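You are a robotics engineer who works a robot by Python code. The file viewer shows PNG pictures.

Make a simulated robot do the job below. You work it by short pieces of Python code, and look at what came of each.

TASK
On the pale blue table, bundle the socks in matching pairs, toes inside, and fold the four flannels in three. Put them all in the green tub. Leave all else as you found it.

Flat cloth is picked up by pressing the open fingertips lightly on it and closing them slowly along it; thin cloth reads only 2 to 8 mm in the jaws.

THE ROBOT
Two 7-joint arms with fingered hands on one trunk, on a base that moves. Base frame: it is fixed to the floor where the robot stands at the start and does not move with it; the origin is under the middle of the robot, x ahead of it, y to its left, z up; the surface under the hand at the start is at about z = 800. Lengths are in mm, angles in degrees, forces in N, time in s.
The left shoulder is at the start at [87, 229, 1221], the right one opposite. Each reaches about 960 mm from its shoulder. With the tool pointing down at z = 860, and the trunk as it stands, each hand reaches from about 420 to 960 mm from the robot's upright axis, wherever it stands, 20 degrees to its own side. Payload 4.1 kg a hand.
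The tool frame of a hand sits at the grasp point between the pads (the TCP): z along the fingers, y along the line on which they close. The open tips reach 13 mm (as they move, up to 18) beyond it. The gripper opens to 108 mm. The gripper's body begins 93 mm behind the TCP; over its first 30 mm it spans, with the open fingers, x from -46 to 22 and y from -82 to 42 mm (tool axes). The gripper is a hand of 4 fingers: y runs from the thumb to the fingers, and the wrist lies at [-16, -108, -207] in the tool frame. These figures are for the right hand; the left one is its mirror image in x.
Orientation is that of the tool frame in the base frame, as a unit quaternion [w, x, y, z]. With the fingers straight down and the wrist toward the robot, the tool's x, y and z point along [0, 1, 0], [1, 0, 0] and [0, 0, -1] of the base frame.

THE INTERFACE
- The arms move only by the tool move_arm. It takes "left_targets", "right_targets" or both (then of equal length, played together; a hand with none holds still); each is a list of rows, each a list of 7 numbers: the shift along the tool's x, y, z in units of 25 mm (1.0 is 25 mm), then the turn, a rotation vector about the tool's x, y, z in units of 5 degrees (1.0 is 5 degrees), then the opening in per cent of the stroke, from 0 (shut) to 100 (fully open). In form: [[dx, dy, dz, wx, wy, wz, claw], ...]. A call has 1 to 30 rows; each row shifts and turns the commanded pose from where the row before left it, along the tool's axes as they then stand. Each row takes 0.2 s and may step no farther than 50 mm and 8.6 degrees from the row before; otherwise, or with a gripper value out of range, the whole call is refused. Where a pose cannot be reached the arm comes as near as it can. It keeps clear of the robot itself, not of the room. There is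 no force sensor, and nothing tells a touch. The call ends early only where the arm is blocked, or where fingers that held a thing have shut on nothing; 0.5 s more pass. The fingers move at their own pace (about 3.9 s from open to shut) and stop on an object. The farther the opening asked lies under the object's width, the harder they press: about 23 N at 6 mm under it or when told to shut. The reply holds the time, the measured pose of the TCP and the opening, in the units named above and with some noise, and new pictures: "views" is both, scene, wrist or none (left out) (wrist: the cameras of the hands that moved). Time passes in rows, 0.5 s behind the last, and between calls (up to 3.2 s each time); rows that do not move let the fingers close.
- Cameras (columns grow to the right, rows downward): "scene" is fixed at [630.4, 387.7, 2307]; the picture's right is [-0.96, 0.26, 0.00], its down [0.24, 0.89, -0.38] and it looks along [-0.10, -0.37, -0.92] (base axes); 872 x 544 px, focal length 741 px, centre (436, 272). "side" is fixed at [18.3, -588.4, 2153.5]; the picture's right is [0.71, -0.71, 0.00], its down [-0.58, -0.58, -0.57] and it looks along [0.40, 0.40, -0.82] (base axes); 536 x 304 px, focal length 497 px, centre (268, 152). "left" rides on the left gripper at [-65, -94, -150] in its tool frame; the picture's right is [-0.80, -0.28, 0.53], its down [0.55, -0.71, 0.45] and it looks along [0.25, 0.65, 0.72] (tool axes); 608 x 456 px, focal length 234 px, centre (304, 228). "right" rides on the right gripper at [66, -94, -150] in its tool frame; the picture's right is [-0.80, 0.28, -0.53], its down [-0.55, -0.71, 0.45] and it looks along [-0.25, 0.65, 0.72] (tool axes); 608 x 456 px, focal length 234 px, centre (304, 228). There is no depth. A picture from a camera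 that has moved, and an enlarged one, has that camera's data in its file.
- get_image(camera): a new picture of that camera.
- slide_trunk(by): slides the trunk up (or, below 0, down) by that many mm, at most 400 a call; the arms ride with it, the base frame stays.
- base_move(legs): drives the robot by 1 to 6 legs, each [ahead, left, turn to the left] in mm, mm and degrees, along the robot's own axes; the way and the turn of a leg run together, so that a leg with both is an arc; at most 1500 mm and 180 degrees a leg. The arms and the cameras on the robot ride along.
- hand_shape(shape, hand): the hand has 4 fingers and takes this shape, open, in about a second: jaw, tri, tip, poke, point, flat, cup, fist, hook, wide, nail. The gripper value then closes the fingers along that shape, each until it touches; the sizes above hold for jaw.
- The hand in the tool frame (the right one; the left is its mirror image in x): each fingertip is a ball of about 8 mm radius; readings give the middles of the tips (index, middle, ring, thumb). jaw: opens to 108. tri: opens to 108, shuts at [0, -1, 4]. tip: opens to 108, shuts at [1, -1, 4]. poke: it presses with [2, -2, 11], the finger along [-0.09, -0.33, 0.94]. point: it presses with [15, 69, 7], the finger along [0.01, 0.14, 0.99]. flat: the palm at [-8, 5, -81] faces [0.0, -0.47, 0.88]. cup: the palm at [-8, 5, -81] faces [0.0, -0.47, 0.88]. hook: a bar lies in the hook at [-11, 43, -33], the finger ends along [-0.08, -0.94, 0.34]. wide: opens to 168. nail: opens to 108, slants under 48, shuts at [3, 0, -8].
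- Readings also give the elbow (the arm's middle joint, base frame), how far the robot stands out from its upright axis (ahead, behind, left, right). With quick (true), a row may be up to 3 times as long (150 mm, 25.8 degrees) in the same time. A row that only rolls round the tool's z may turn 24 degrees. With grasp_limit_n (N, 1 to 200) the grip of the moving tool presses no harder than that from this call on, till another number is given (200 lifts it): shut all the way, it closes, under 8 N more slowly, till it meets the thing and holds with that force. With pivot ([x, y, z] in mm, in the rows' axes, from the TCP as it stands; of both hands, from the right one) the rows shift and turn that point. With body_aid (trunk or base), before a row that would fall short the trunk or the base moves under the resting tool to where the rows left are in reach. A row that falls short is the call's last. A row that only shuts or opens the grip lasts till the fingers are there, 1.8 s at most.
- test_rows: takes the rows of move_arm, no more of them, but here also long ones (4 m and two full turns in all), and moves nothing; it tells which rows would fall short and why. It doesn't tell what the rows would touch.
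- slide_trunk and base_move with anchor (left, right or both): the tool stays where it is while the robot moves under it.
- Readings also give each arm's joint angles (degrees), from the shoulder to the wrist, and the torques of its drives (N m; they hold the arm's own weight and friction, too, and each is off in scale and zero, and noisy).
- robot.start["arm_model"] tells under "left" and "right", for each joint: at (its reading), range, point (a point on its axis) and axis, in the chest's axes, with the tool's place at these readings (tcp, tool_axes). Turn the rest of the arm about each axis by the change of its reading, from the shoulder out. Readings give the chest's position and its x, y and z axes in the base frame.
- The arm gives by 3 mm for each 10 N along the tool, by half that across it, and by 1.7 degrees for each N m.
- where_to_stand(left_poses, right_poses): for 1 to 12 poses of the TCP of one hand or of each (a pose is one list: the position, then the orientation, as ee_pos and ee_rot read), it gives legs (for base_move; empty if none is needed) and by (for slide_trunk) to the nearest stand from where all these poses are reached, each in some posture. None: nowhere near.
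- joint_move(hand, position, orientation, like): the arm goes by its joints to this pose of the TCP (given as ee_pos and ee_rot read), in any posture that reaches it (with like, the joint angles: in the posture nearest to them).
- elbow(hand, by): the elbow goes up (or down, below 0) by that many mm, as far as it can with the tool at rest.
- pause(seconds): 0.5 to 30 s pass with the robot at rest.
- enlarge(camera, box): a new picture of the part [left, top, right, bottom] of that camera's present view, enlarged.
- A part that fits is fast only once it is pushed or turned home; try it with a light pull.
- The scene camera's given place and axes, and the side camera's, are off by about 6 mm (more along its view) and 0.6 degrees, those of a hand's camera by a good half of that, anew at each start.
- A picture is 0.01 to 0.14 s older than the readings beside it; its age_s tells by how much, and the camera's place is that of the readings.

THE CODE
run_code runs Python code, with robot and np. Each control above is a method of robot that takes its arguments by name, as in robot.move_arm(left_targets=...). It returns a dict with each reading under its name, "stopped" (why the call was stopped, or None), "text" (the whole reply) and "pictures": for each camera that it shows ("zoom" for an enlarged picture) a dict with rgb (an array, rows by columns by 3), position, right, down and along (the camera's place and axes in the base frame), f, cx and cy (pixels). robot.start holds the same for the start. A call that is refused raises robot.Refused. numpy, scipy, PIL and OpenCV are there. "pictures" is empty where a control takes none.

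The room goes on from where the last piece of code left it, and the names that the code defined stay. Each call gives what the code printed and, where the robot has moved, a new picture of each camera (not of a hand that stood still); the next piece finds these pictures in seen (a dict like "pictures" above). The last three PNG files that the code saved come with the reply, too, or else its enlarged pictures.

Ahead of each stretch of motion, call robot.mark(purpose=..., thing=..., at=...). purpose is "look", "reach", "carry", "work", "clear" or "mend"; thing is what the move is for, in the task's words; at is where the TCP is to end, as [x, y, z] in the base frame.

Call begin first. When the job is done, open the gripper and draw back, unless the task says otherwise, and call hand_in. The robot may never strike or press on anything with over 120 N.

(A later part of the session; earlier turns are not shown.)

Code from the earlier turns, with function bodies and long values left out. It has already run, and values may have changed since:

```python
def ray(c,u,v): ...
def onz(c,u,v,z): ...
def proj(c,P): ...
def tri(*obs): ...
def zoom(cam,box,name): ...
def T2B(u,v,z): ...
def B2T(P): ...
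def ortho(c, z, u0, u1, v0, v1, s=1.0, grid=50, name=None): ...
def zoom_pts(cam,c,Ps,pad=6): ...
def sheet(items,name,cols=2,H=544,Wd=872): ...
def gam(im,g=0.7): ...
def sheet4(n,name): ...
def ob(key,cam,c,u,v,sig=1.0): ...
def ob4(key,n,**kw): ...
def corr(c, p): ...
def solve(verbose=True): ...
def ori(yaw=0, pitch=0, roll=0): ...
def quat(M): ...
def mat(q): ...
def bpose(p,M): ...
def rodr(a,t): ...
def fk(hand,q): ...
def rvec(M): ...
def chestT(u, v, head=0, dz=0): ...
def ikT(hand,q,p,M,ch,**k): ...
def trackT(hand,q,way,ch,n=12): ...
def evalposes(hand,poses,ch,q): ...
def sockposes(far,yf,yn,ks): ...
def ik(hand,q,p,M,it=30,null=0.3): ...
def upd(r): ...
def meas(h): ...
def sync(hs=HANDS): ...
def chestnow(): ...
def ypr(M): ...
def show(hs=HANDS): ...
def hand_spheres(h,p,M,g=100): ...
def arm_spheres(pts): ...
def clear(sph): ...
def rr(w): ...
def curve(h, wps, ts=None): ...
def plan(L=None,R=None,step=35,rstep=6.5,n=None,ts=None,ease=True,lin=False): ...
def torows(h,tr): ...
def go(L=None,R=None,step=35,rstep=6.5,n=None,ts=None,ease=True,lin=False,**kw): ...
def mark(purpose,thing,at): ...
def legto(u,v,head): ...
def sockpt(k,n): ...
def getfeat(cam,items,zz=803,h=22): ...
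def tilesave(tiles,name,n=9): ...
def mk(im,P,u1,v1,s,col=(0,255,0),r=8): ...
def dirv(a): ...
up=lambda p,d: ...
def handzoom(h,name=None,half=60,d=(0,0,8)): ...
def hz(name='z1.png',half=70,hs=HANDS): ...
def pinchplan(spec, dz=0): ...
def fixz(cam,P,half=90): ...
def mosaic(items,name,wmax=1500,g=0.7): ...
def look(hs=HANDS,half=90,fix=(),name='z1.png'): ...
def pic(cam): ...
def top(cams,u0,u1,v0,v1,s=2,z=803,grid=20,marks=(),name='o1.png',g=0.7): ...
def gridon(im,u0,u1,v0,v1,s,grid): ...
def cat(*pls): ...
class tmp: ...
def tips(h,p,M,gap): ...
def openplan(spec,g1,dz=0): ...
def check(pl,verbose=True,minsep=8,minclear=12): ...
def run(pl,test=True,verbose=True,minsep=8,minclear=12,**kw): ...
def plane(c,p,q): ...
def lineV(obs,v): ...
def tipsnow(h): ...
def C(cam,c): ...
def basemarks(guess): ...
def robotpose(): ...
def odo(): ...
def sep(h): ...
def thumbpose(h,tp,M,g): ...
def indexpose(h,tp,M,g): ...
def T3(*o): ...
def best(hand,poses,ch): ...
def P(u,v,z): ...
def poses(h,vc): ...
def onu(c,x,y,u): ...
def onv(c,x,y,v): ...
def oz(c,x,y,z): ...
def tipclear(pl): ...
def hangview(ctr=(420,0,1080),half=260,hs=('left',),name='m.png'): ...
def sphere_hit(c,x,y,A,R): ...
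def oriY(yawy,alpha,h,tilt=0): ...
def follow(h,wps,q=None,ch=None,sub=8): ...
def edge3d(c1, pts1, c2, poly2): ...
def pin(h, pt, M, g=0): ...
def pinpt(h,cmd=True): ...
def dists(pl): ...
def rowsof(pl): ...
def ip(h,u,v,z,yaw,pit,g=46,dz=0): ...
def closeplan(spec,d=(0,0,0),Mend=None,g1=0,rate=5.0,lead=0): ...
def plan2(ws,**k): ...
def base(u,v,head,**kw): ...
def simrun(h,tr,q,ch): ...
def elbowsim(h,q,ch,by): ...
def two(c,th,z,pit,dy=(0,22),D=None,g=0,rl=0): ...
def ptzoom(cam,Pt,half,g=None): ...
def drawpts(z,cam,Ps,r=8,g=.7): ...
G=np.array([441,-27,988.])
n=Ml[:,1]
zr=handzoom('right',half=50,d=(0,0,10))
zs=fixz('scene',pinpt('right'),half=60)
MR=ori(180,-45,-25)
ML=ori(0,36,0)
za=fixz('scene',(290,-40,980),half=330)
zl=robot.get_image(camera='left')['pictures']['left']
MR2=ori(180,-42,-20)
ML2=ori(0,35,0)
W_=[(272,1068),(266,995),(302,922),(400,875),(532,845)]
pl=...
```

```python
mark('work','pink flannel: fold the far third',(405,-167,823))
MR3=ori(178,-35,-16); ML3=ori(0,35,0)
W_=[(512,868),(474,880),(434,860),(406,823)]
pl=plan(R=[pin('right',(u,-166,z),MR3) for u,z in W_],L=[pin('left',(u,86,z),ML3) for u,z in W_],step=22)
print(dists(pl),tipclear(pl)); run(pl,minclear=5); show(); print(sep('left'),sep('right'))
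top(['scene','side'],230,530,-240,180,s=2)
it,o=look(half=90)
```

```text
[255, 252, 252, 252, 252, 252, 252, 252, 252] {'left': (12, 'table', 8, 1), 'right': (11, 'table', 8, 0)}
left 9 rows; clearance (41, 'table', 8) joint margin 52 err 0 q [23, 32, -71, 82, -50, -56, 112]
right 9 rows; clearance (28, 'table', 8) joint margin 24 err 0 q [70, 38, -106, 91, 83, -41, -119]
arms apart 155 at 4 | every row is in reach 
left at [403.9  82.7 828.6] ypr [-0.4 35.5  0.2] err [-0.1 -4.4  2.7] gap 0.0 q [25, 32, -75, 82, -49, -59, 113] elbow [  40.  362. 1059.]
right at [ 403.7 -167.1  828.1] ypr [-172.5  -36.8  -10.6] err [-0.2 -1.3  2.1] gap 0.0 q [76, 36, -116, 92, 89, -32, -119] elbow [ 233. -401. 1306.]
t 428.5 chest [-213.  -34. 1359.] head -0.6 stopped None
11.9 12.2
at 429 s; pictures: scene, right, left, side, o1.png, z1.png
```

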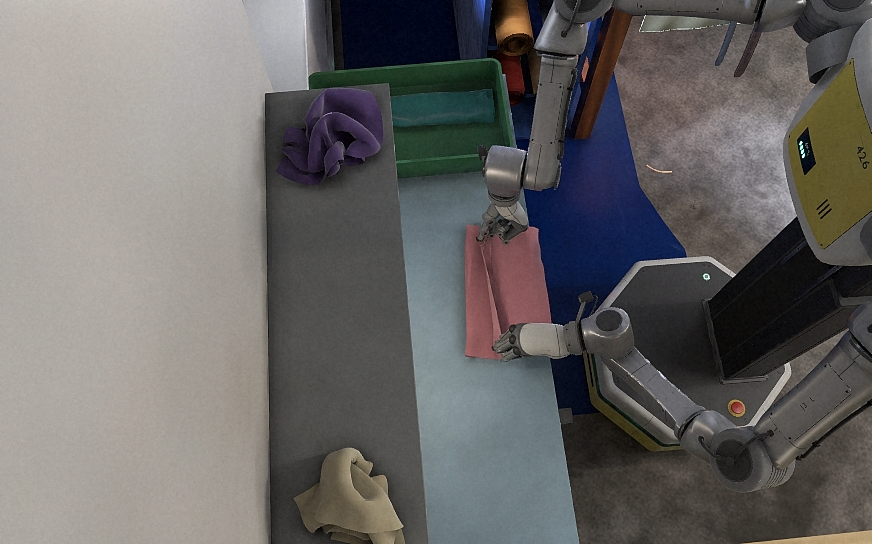

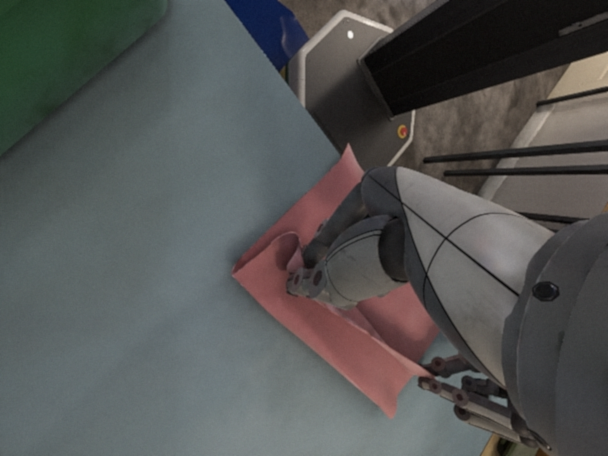

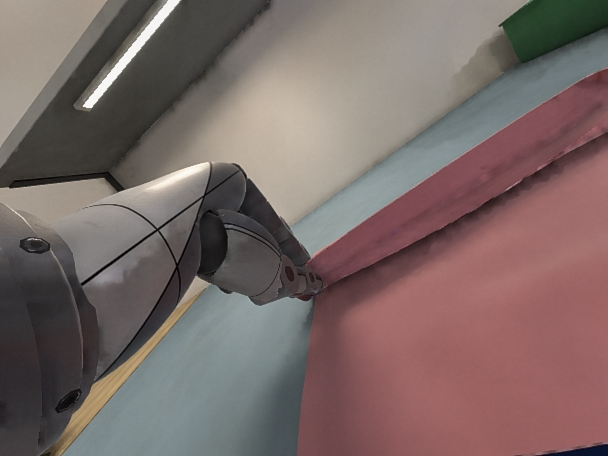

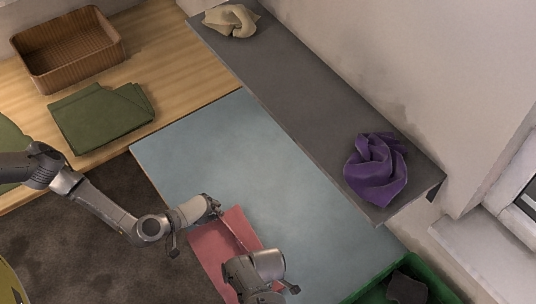

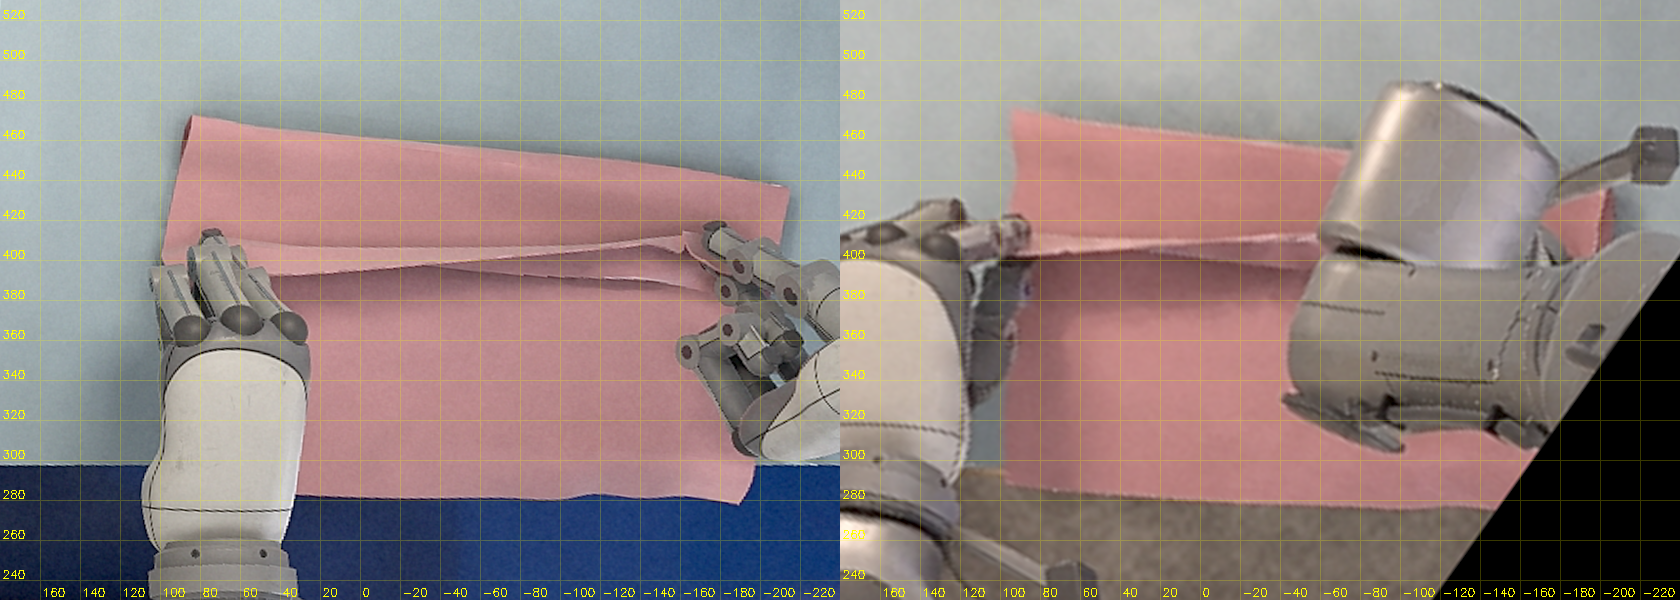

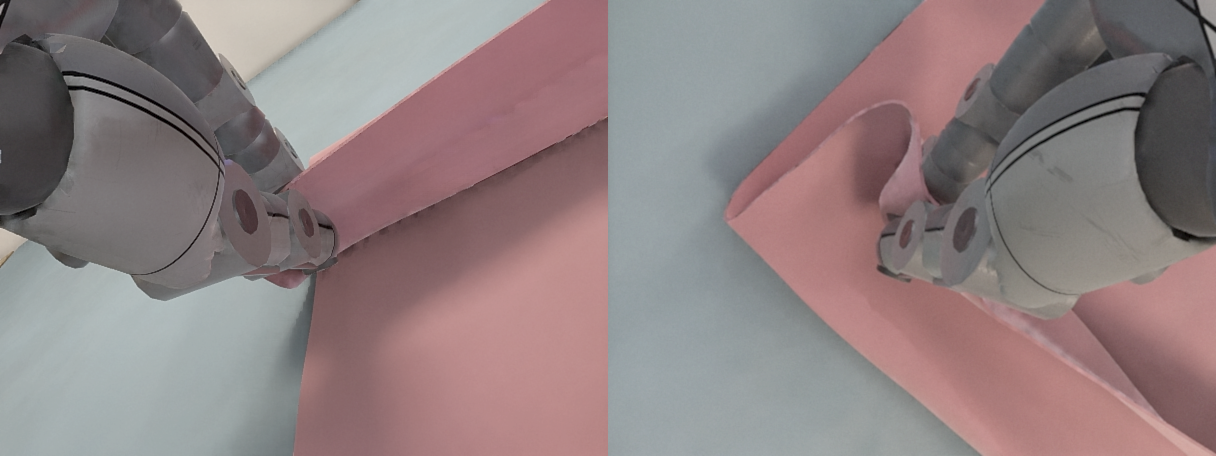

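```python
mark('mend','pink flannel: lay the flap out again',(535,-166,850))
MR4=ori(180,-42,-30)
W_=[(430,862),(470,884),(510,874),(536,848)]
pl=plan(R=[pin('right',(u+(2 if i>1 else 0),-166,z),MR4) for i,(u,z) in enumerate(W_)],L=[pin('left',(u,86,z),ML3) for u,z in W_],step=22)
run(pl,minclear=5,grasp_limit_n=2.5); show(); print(sep('left'),sep('right'))
top(['scene','side'],230,600,-240,180,s=2)
it,o=look(half=70,fix=[('scene',(535,-166,845),60)])
```

```text
left 10 rows; clearance (48, 'table', 0) joint margin 49 err 0 q [35, 26, -68, 63, -44, -44, 113]
right 10 rows; clearance (34, 'table', 0) joint margin 2 err 0 q [65, 29, -85, 57, 105, -50, -170]
arms apart 159 at 0 | every row is in reach 
left at [535.5  85.4 852.2] ypr [-0.1 35.3  0.1] err [ 1.6 -1.7  1.3] gap 0.0 q [37, 27, -72, 64, -42, -46, 115] elbow [ 113.  317. 1088.]
right at [ 536.7 -168.3  852.3] ypr [-158.8  -48.2  -15. ] err [ 1.1 -1.5  1.6] gap 0.0 q [68, 30, -93, 57, 113, -46, -173] elbow [ 226. -374. 1250.]
t 431.0 chest [-212.  -34. 1360.] head -0.6 stopped None
13.1 13.5
at 431 s; pictures: scene, right, left, side, o1.png, z1.png
```

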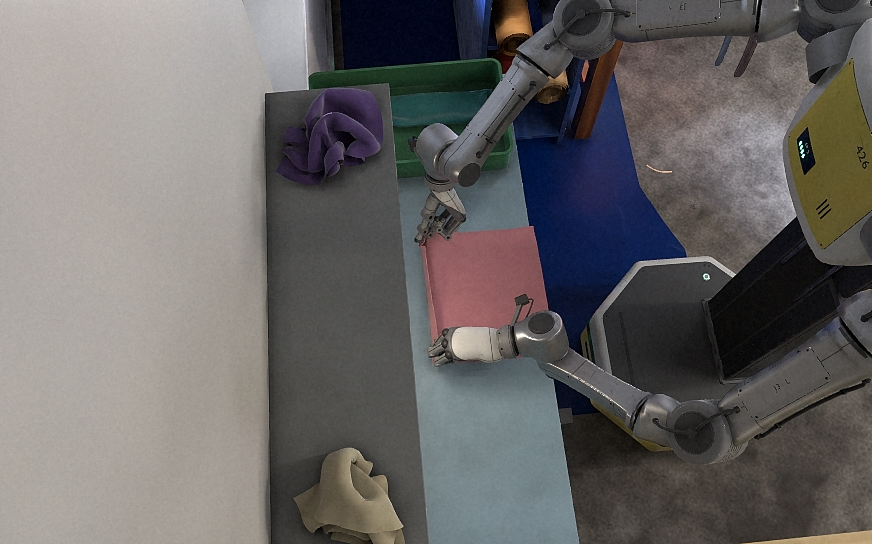

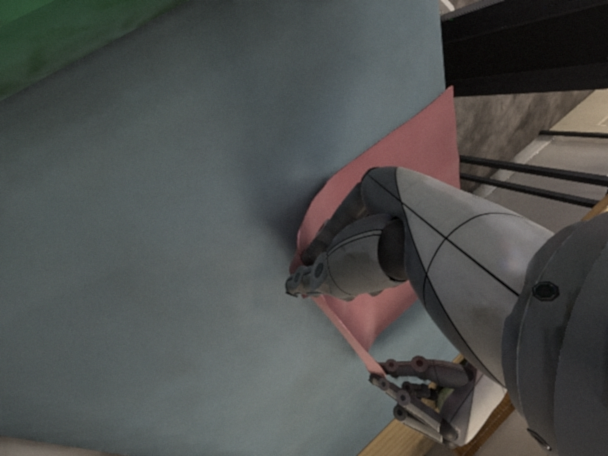

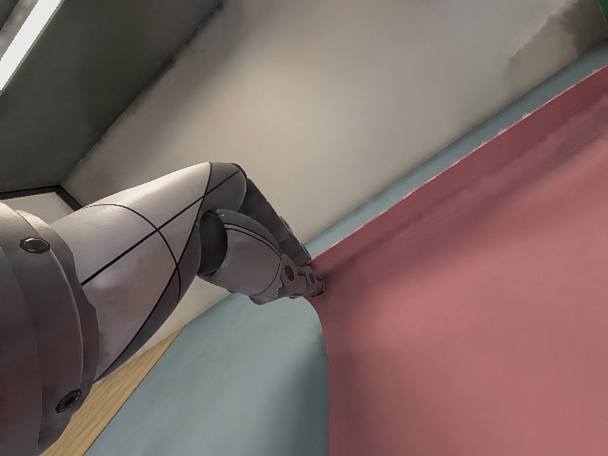

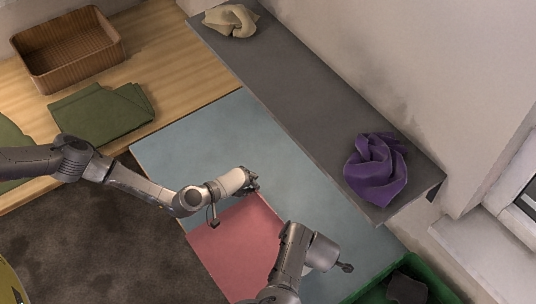

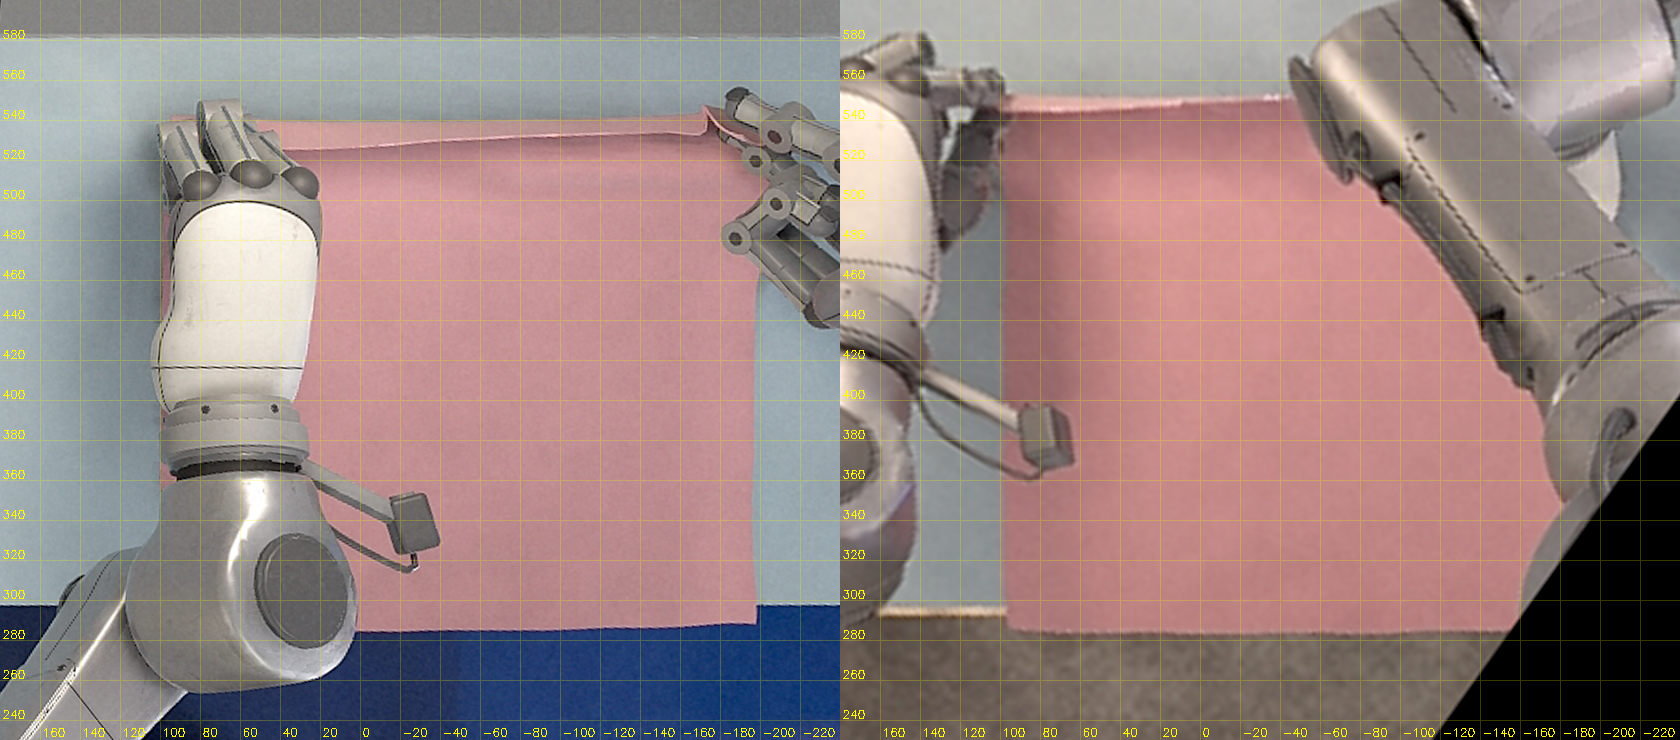

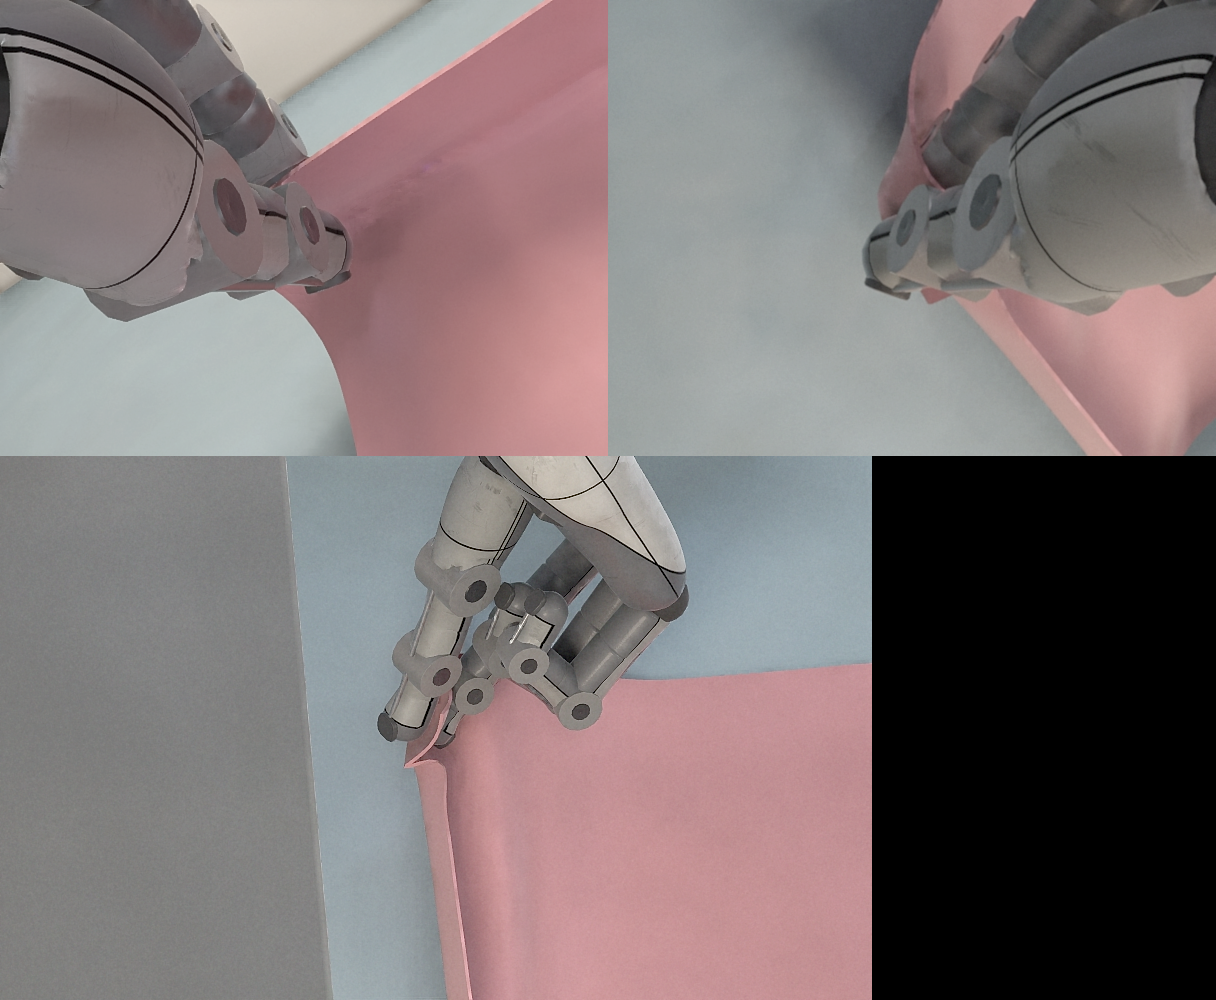

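```python
mark('work','pink flannel: fold the far third',(440,-167,865))
MR5=ori(180,-55,-18); ML5=ori(0,45,0)
W_=[(515,874),(474,890)]
pl=plan(R=[pin('right',(u,-166,z),MR5) for u,z in W_],L=[pin('left',(u,86,z),ML5) for u,z in W_],step=22)
run(pl,minclear=5,grasp_limit_n=6); show(); print(sep('left'),sep('right'))
top(['scene','side'],230,560,-240,180,s=2)
it,o=look(half=130,fix=[('side',(470,-40,840),200)])
```

```text
left 7 rows; clearance (69, 'table', 0) joint margin 49 err 0 q [28, 32, -68, 78, -56, -55, 116]
right 7 rows; clearance (47, 'table', 0) joint margin 6 err 0 q [71, 42, -108, 96, 53, -34, -103]
arms apart 153 at 4 | every row is in reach 
left at [472.2  84.5 893.9] ypr [-0.2 44.8  0.2] err [ 0.7 -2.6  1.4] gap 0.0 q [30, 32, -72, 79, -54, -58, 116] elbow [  73.  356. 1075.]
right at [ 471.  -167.1  894.6] ypr [-165.2  -56.7   -5.8] err [ 0.  -1.1  2.5] gap 0.0 q [76, 42, -114, 96, 51, -29, -97] elbow [ 220. -439. 1316.]
t 433.1 chest [-213.  -34. 1359.] head -0.6 stopped None
13.0 14.2
at 433 s; pictures: scene, right, left, side, o1.png, z1.png
```

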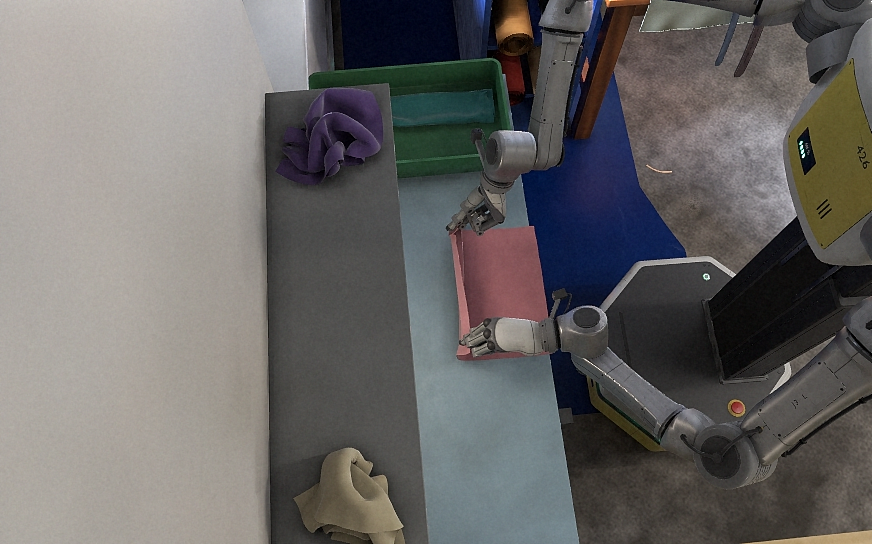

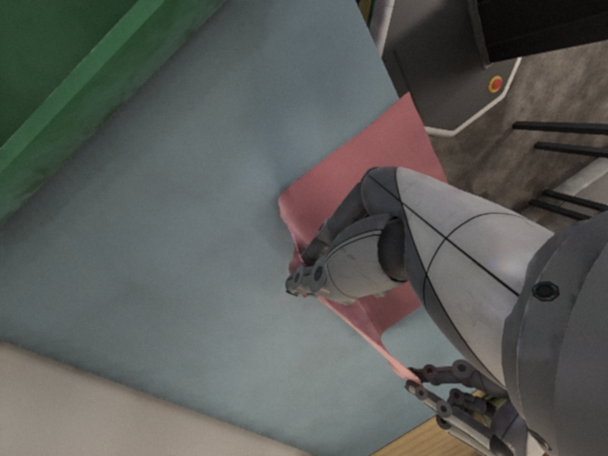

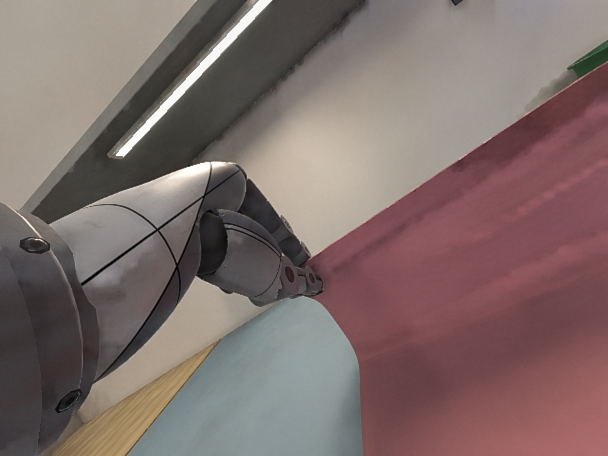

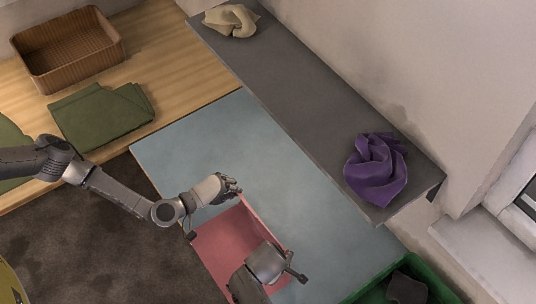

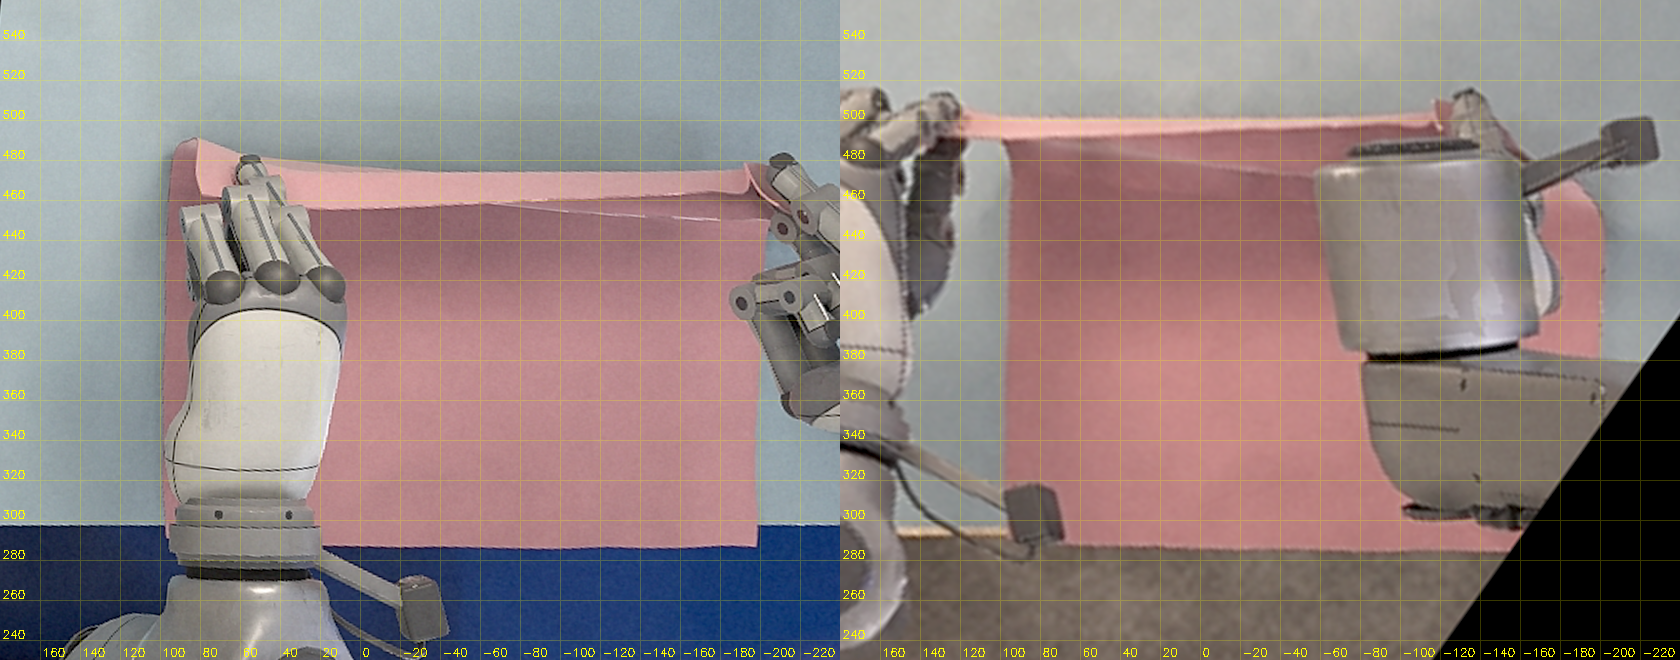

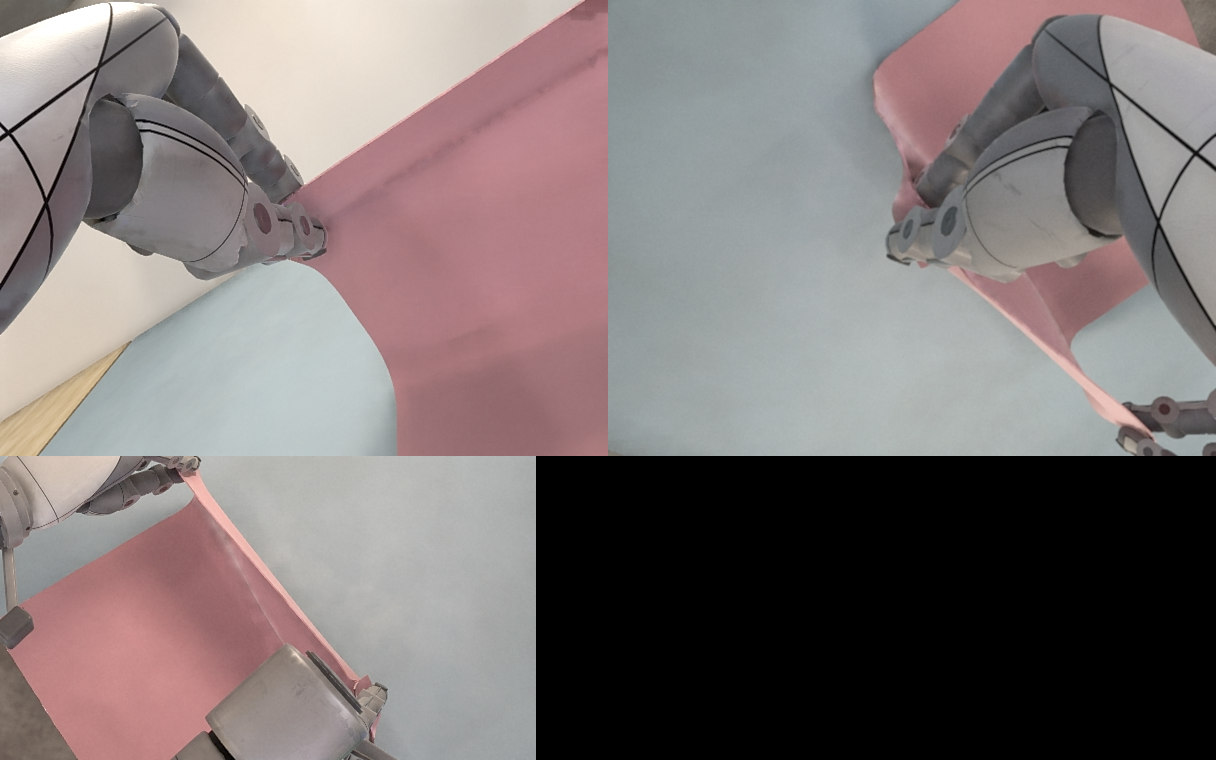

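```python
for o in[(180,-60,-45),(180,-60,-60),(180,-70,-60),(180,-70,-45),(180,-75,-30)]:
    pl=plan(R=[pin('right',(438,-166,880),ori(180,(o[1]-55)/2,(o[2]-18)/2)),pin('right',(410,-166,848),ori(*o))],L=[pin('left',(436,86,876),ori(0,42)),pin('left',(408,86,840),ori(0,40))],step=18,rstep=6)
    print(o); check(pl,minclear=5)
```

```text
(180, -60, -45)
left 7 rows; clearance (54, 'table', 6) joint margin 55 err 0 q [22, 32, -71, 82, -56, -58, 115]
right 7 rows; clearance (24, 'table', 6) joint margin 30 err 0 q [65, 47, -117, 94, 41, -2, -116]
arms apart 157 at 0 | every row is in reach 
(180, -60, -60)
left 9 rows; clearance (54, 'table', 8) joint margin 55 err 0 q [22, 32, -70, 82, -57, -57, 115]
right 9 rows; clearance (20, 'table', 8) joint margin 11 err 0 q [73, 40, -136, 82, 45, 26, -119]
arms apart 157 at 0 | every row is in reach 
(180, -70, -60)
left 9 rows; clearance (54, 'table', 8) joint margin 55 err 0 q [22, 32, -70, 82, -57, -57, 115]
right 9 rows; clearance (12, 'table', 8) joint margin 31 err 0 q [61, 47, -116, 83, 28, 15, -122]
arms apart 157 at 0 | every row is in reach 
(180, -70, -45)
left 7 rows; clearance (54, 'table', 6) joint margin 55 err 0 q [22, 32, -71, 82, -56, -58, 115]
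right 7 rows; clearance (15, 'table', 6) joint margin 34 err 0 q [52, 49, -102, 92, 17, -8, -109]
arms apart 156 at 0 | every row is in reach 
(180, -75, -30)
left 7 rows; clearance (54, 'table', 6) joint margin 55 err 0 q [22, 32, -71, 82, -56, -58, 115]
right 7 rows; clearance (12, 'table', 6) joint margin 34 err 0 q [45, 47, -95, 96, -1, -28, -91]
arms apart 154 at 0 | every row is in reach
at 433 s; pictures: scene, side
```

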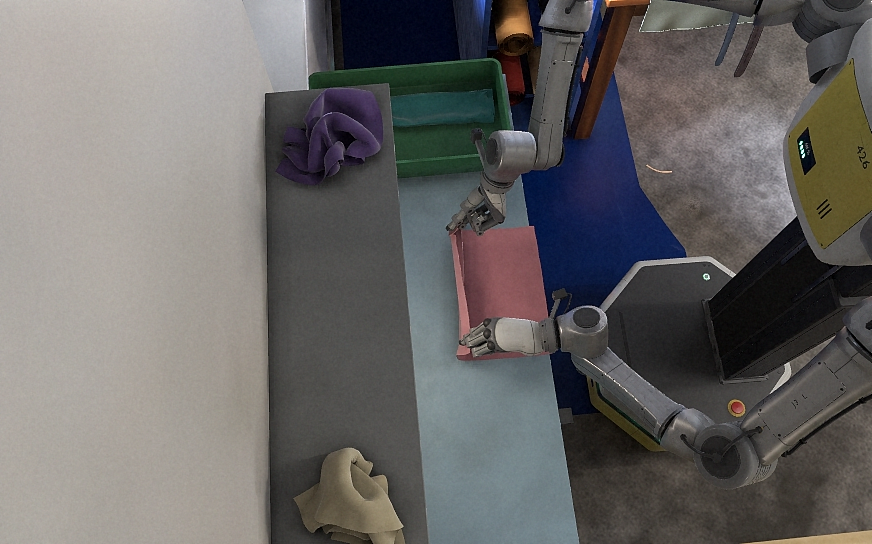

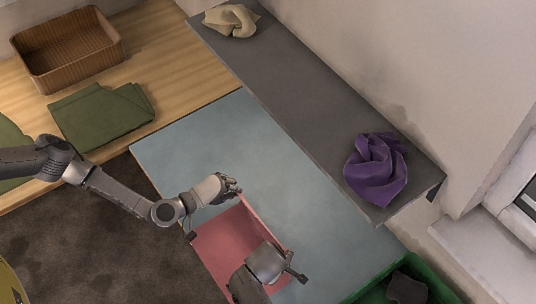

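```python
mark('work','pink flannel: fold the far third',(420,-167,850))
pl=plan(R=[pin('right',(445,-167,882),ori(180,-65,-40)),pin('right',(420,-168,852),ori(180,-70,-52))],L=[pin('left',(441,86,878),ori(0,42)),pin('left',(413,86,838),ori(0,40))],step=18,rstep=6)
run(pl,minclear=5); show(); print(sep('left'),sep('right'))
top(['scene','side'],230,530,-240,180,s=2)
it,o=look(half=130)
```

```text
left 9 rows; clearance (52, 'table', 8) joint margin 55 err 0 q [22, 32, -70, 81, -57, -57, 115]
right 9 rows; clearance (18, 'table', 8) joint margin 33 err 0 q [57, 49, -109, 88, 26, 3, -118]
arms apart 156 at 0 | every row is in reach 
left at [411.6  84.7 841.9] ypr [-0.2 40.2  0.1] err [ 0.8 -2.4  1.2] gap 0.0 q [25, 32, -74, 81, -55, -59, 116] elbow [  37.  361. 1056.]
right at [ 417.6 -172.2  854.5] ypr [-129.9  -77.7   -3.4] err [ 0.5 -2.1  1.5] gap 0.0 q [57, 49, -108, 88, 24, 4, -117] elbow [ 150. -508. 1235.]
t 436.1 chest [-214.  -34. 1360.] head -0.6 stopped None
13.0 14.9
at 436 s; pictures: scene, right, left, side, o1.png, z1.png
```

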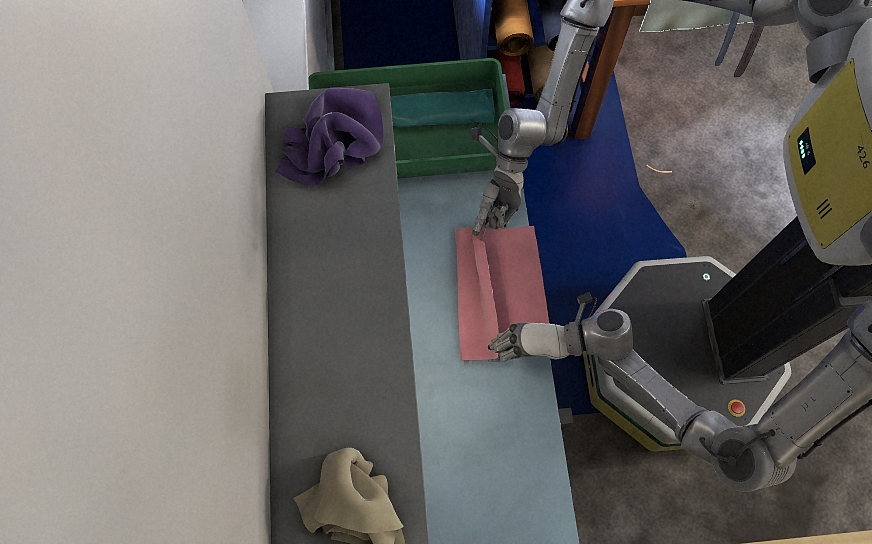

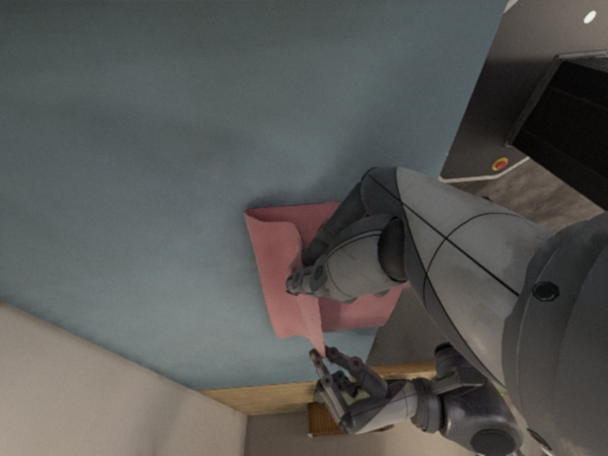

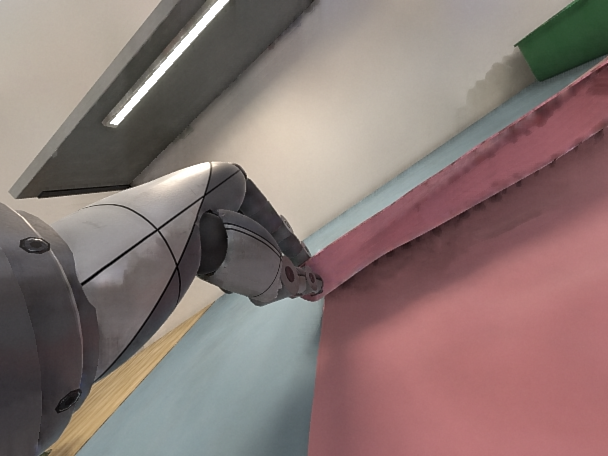

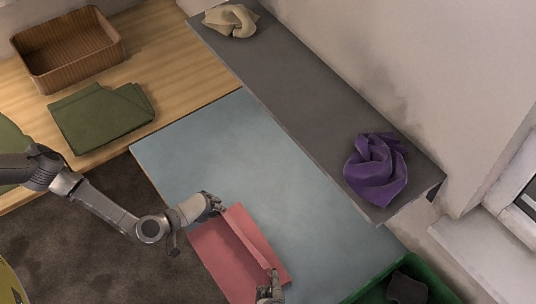

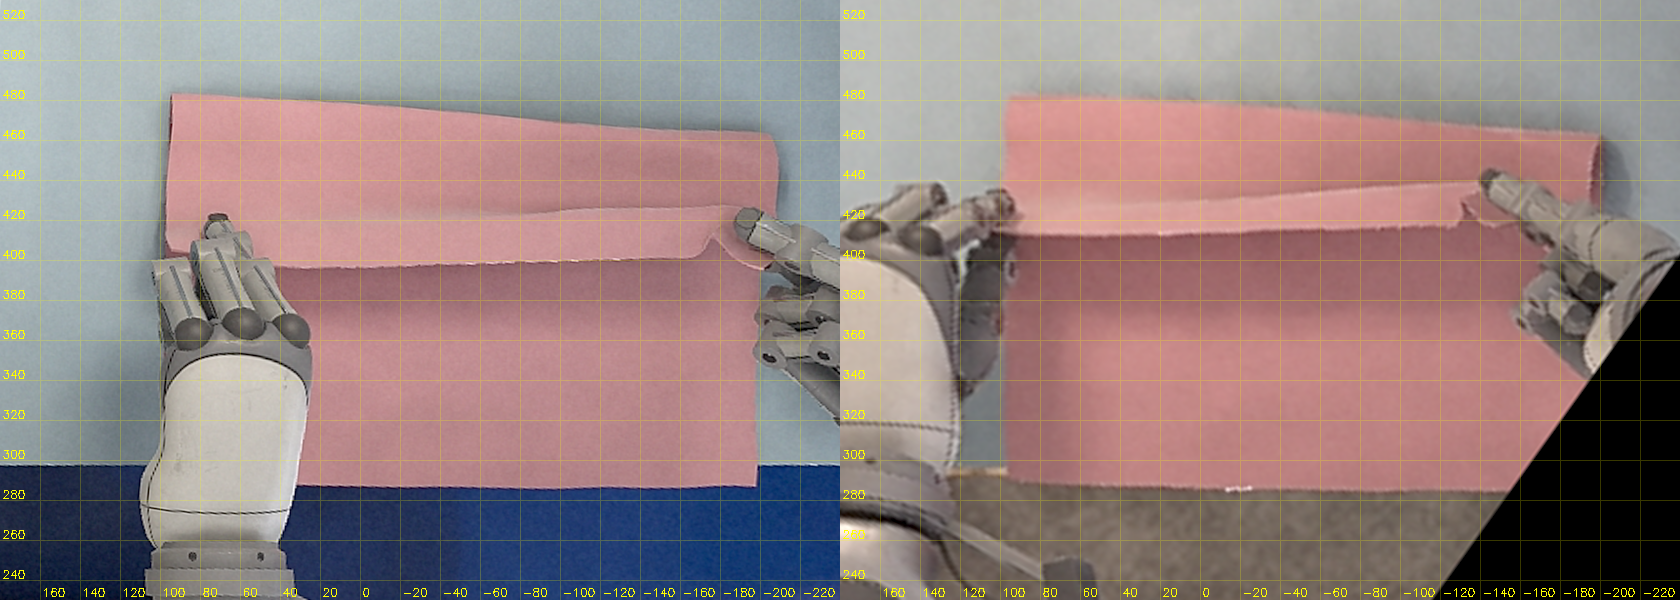

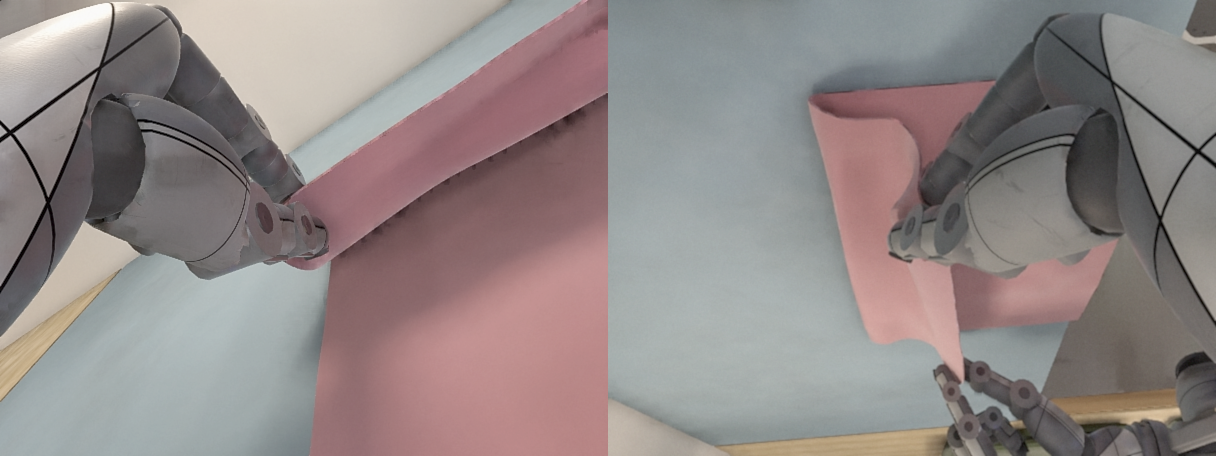

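```python
Mq=ori(180,-70,-52)
pl=plan(R=[pin('right',(452,-165,880),Mq),pin('right',(481,-163,886),Mq),pin('right',(472,-163,860),Mq),pin('right',(448,-164,843),Mq)],L=[pin('left',(430,85,860),ori(0,40)),pin('left',(446,85,872),ori(0,40)),pin('left',(432,85,852),ori(0,38)),pin('left',(412,85,828),ori(0,36))],step=20,rstep=6)
print(dists(pl)); run(pl,minclear=5); show(); print(sep('left'),sep('right'))
top(['scene','side'],230,530,-240,180,s=2)
it,o=look(half=130)
```

```text
[254, 253, 252, 251, 251, 251, 252, 252, 252]
left 9 rows; clearance (46, 'table', 8) joint margin 54 err 0 q [22, 31, -69, 81, -52, -55, 112]
right 9 rows; clearance (9, 'table', 8) joint margin 30 err 0 q [59, 44, -112, 79, 22, 9, -111]
arms apart 207 at 0 | every row is in reach 
left at [410.7  84.1 831.7] ypr [-0.3 36.1  0.2] err [ 0.7 -2.   0.9] gap 0.0 q [25, 32, -74, 82, -50, -58, 113] elbow [  41.  361. 1059.]
right at [ 445.6 -167.9  845.6] ypr [-130.   -77.7   -3.4] err [ 0.5 -1.8  1.6] gap 0.0 q [59, 45, -112, 80, 26, 8, -115] elbow [ 168. -484. 1232.]
t 438.5 chest [-214.  -34. 1360.] head -0.6 stopped None
13.0 13.3
at 439 s; pictures: scene, right, left, side, o1.png, z1.png
```

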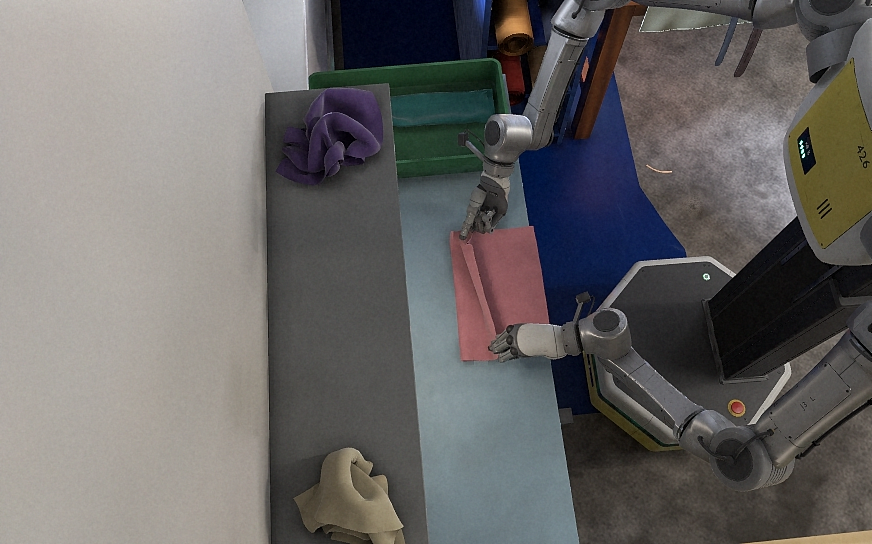

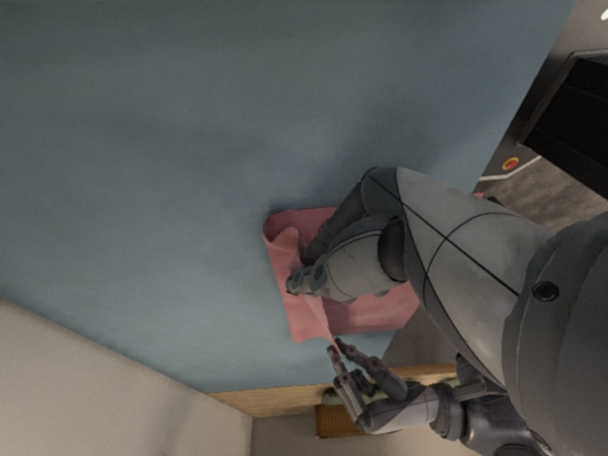

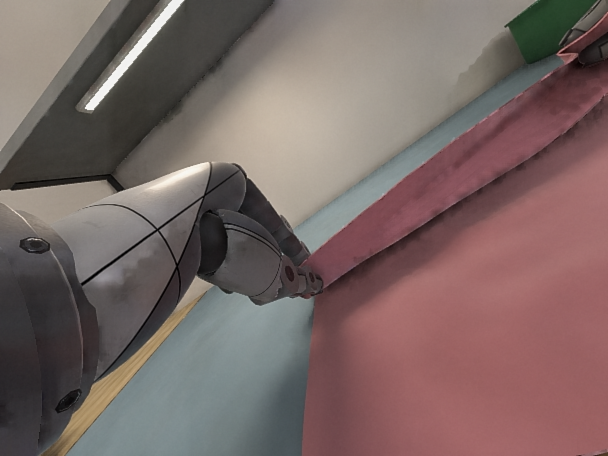

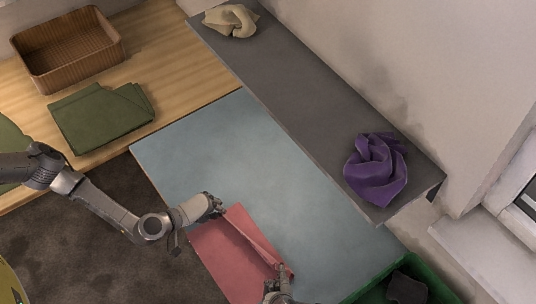

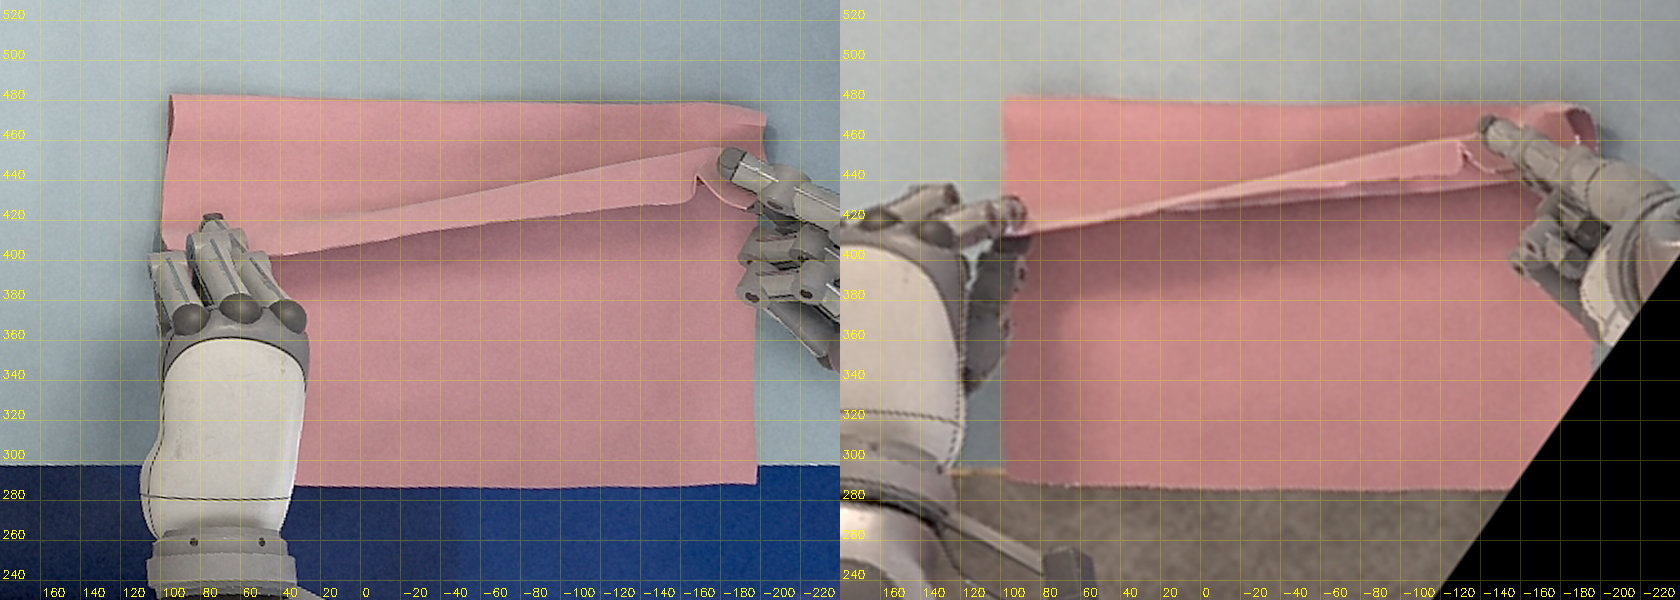

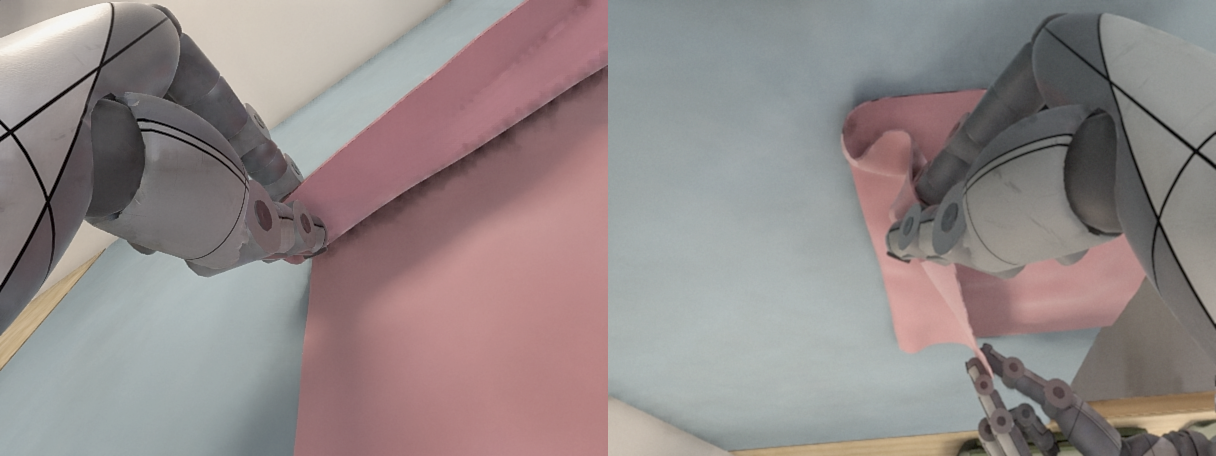

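```python
import inspect
show()
```

```text
left at [410.7  84.1 831.7] ypr [-0.3 36.1  0.2] err [ 0.7 -2.   0.9] gap 0.0 q [25, 32, -74, 82, -50, -58, 113] elbow [  41.  361. 1059.]
right at [ 445.6 -167.9  845.6] ypr [-130.   -77.7   -3.4] err [ 0.5 -1.8  1.6] gap 0.0 q [59, 45, -112, 80, 26, 8, -115] elbow [ 168. -484. 1232.]
t 438.5 chest [-214.  -34. 1360.] head -0.6 stopped None
at 439 s; pictures: none, as the robot has not moved
```

```python
top(['scene','side'],240,560,-260,160,s=2,z=805,name='o1.png')
look(half=110,fix=(),name='z1.png')
```

```text
at 439 s; pictures: o1.png, z1.png
```

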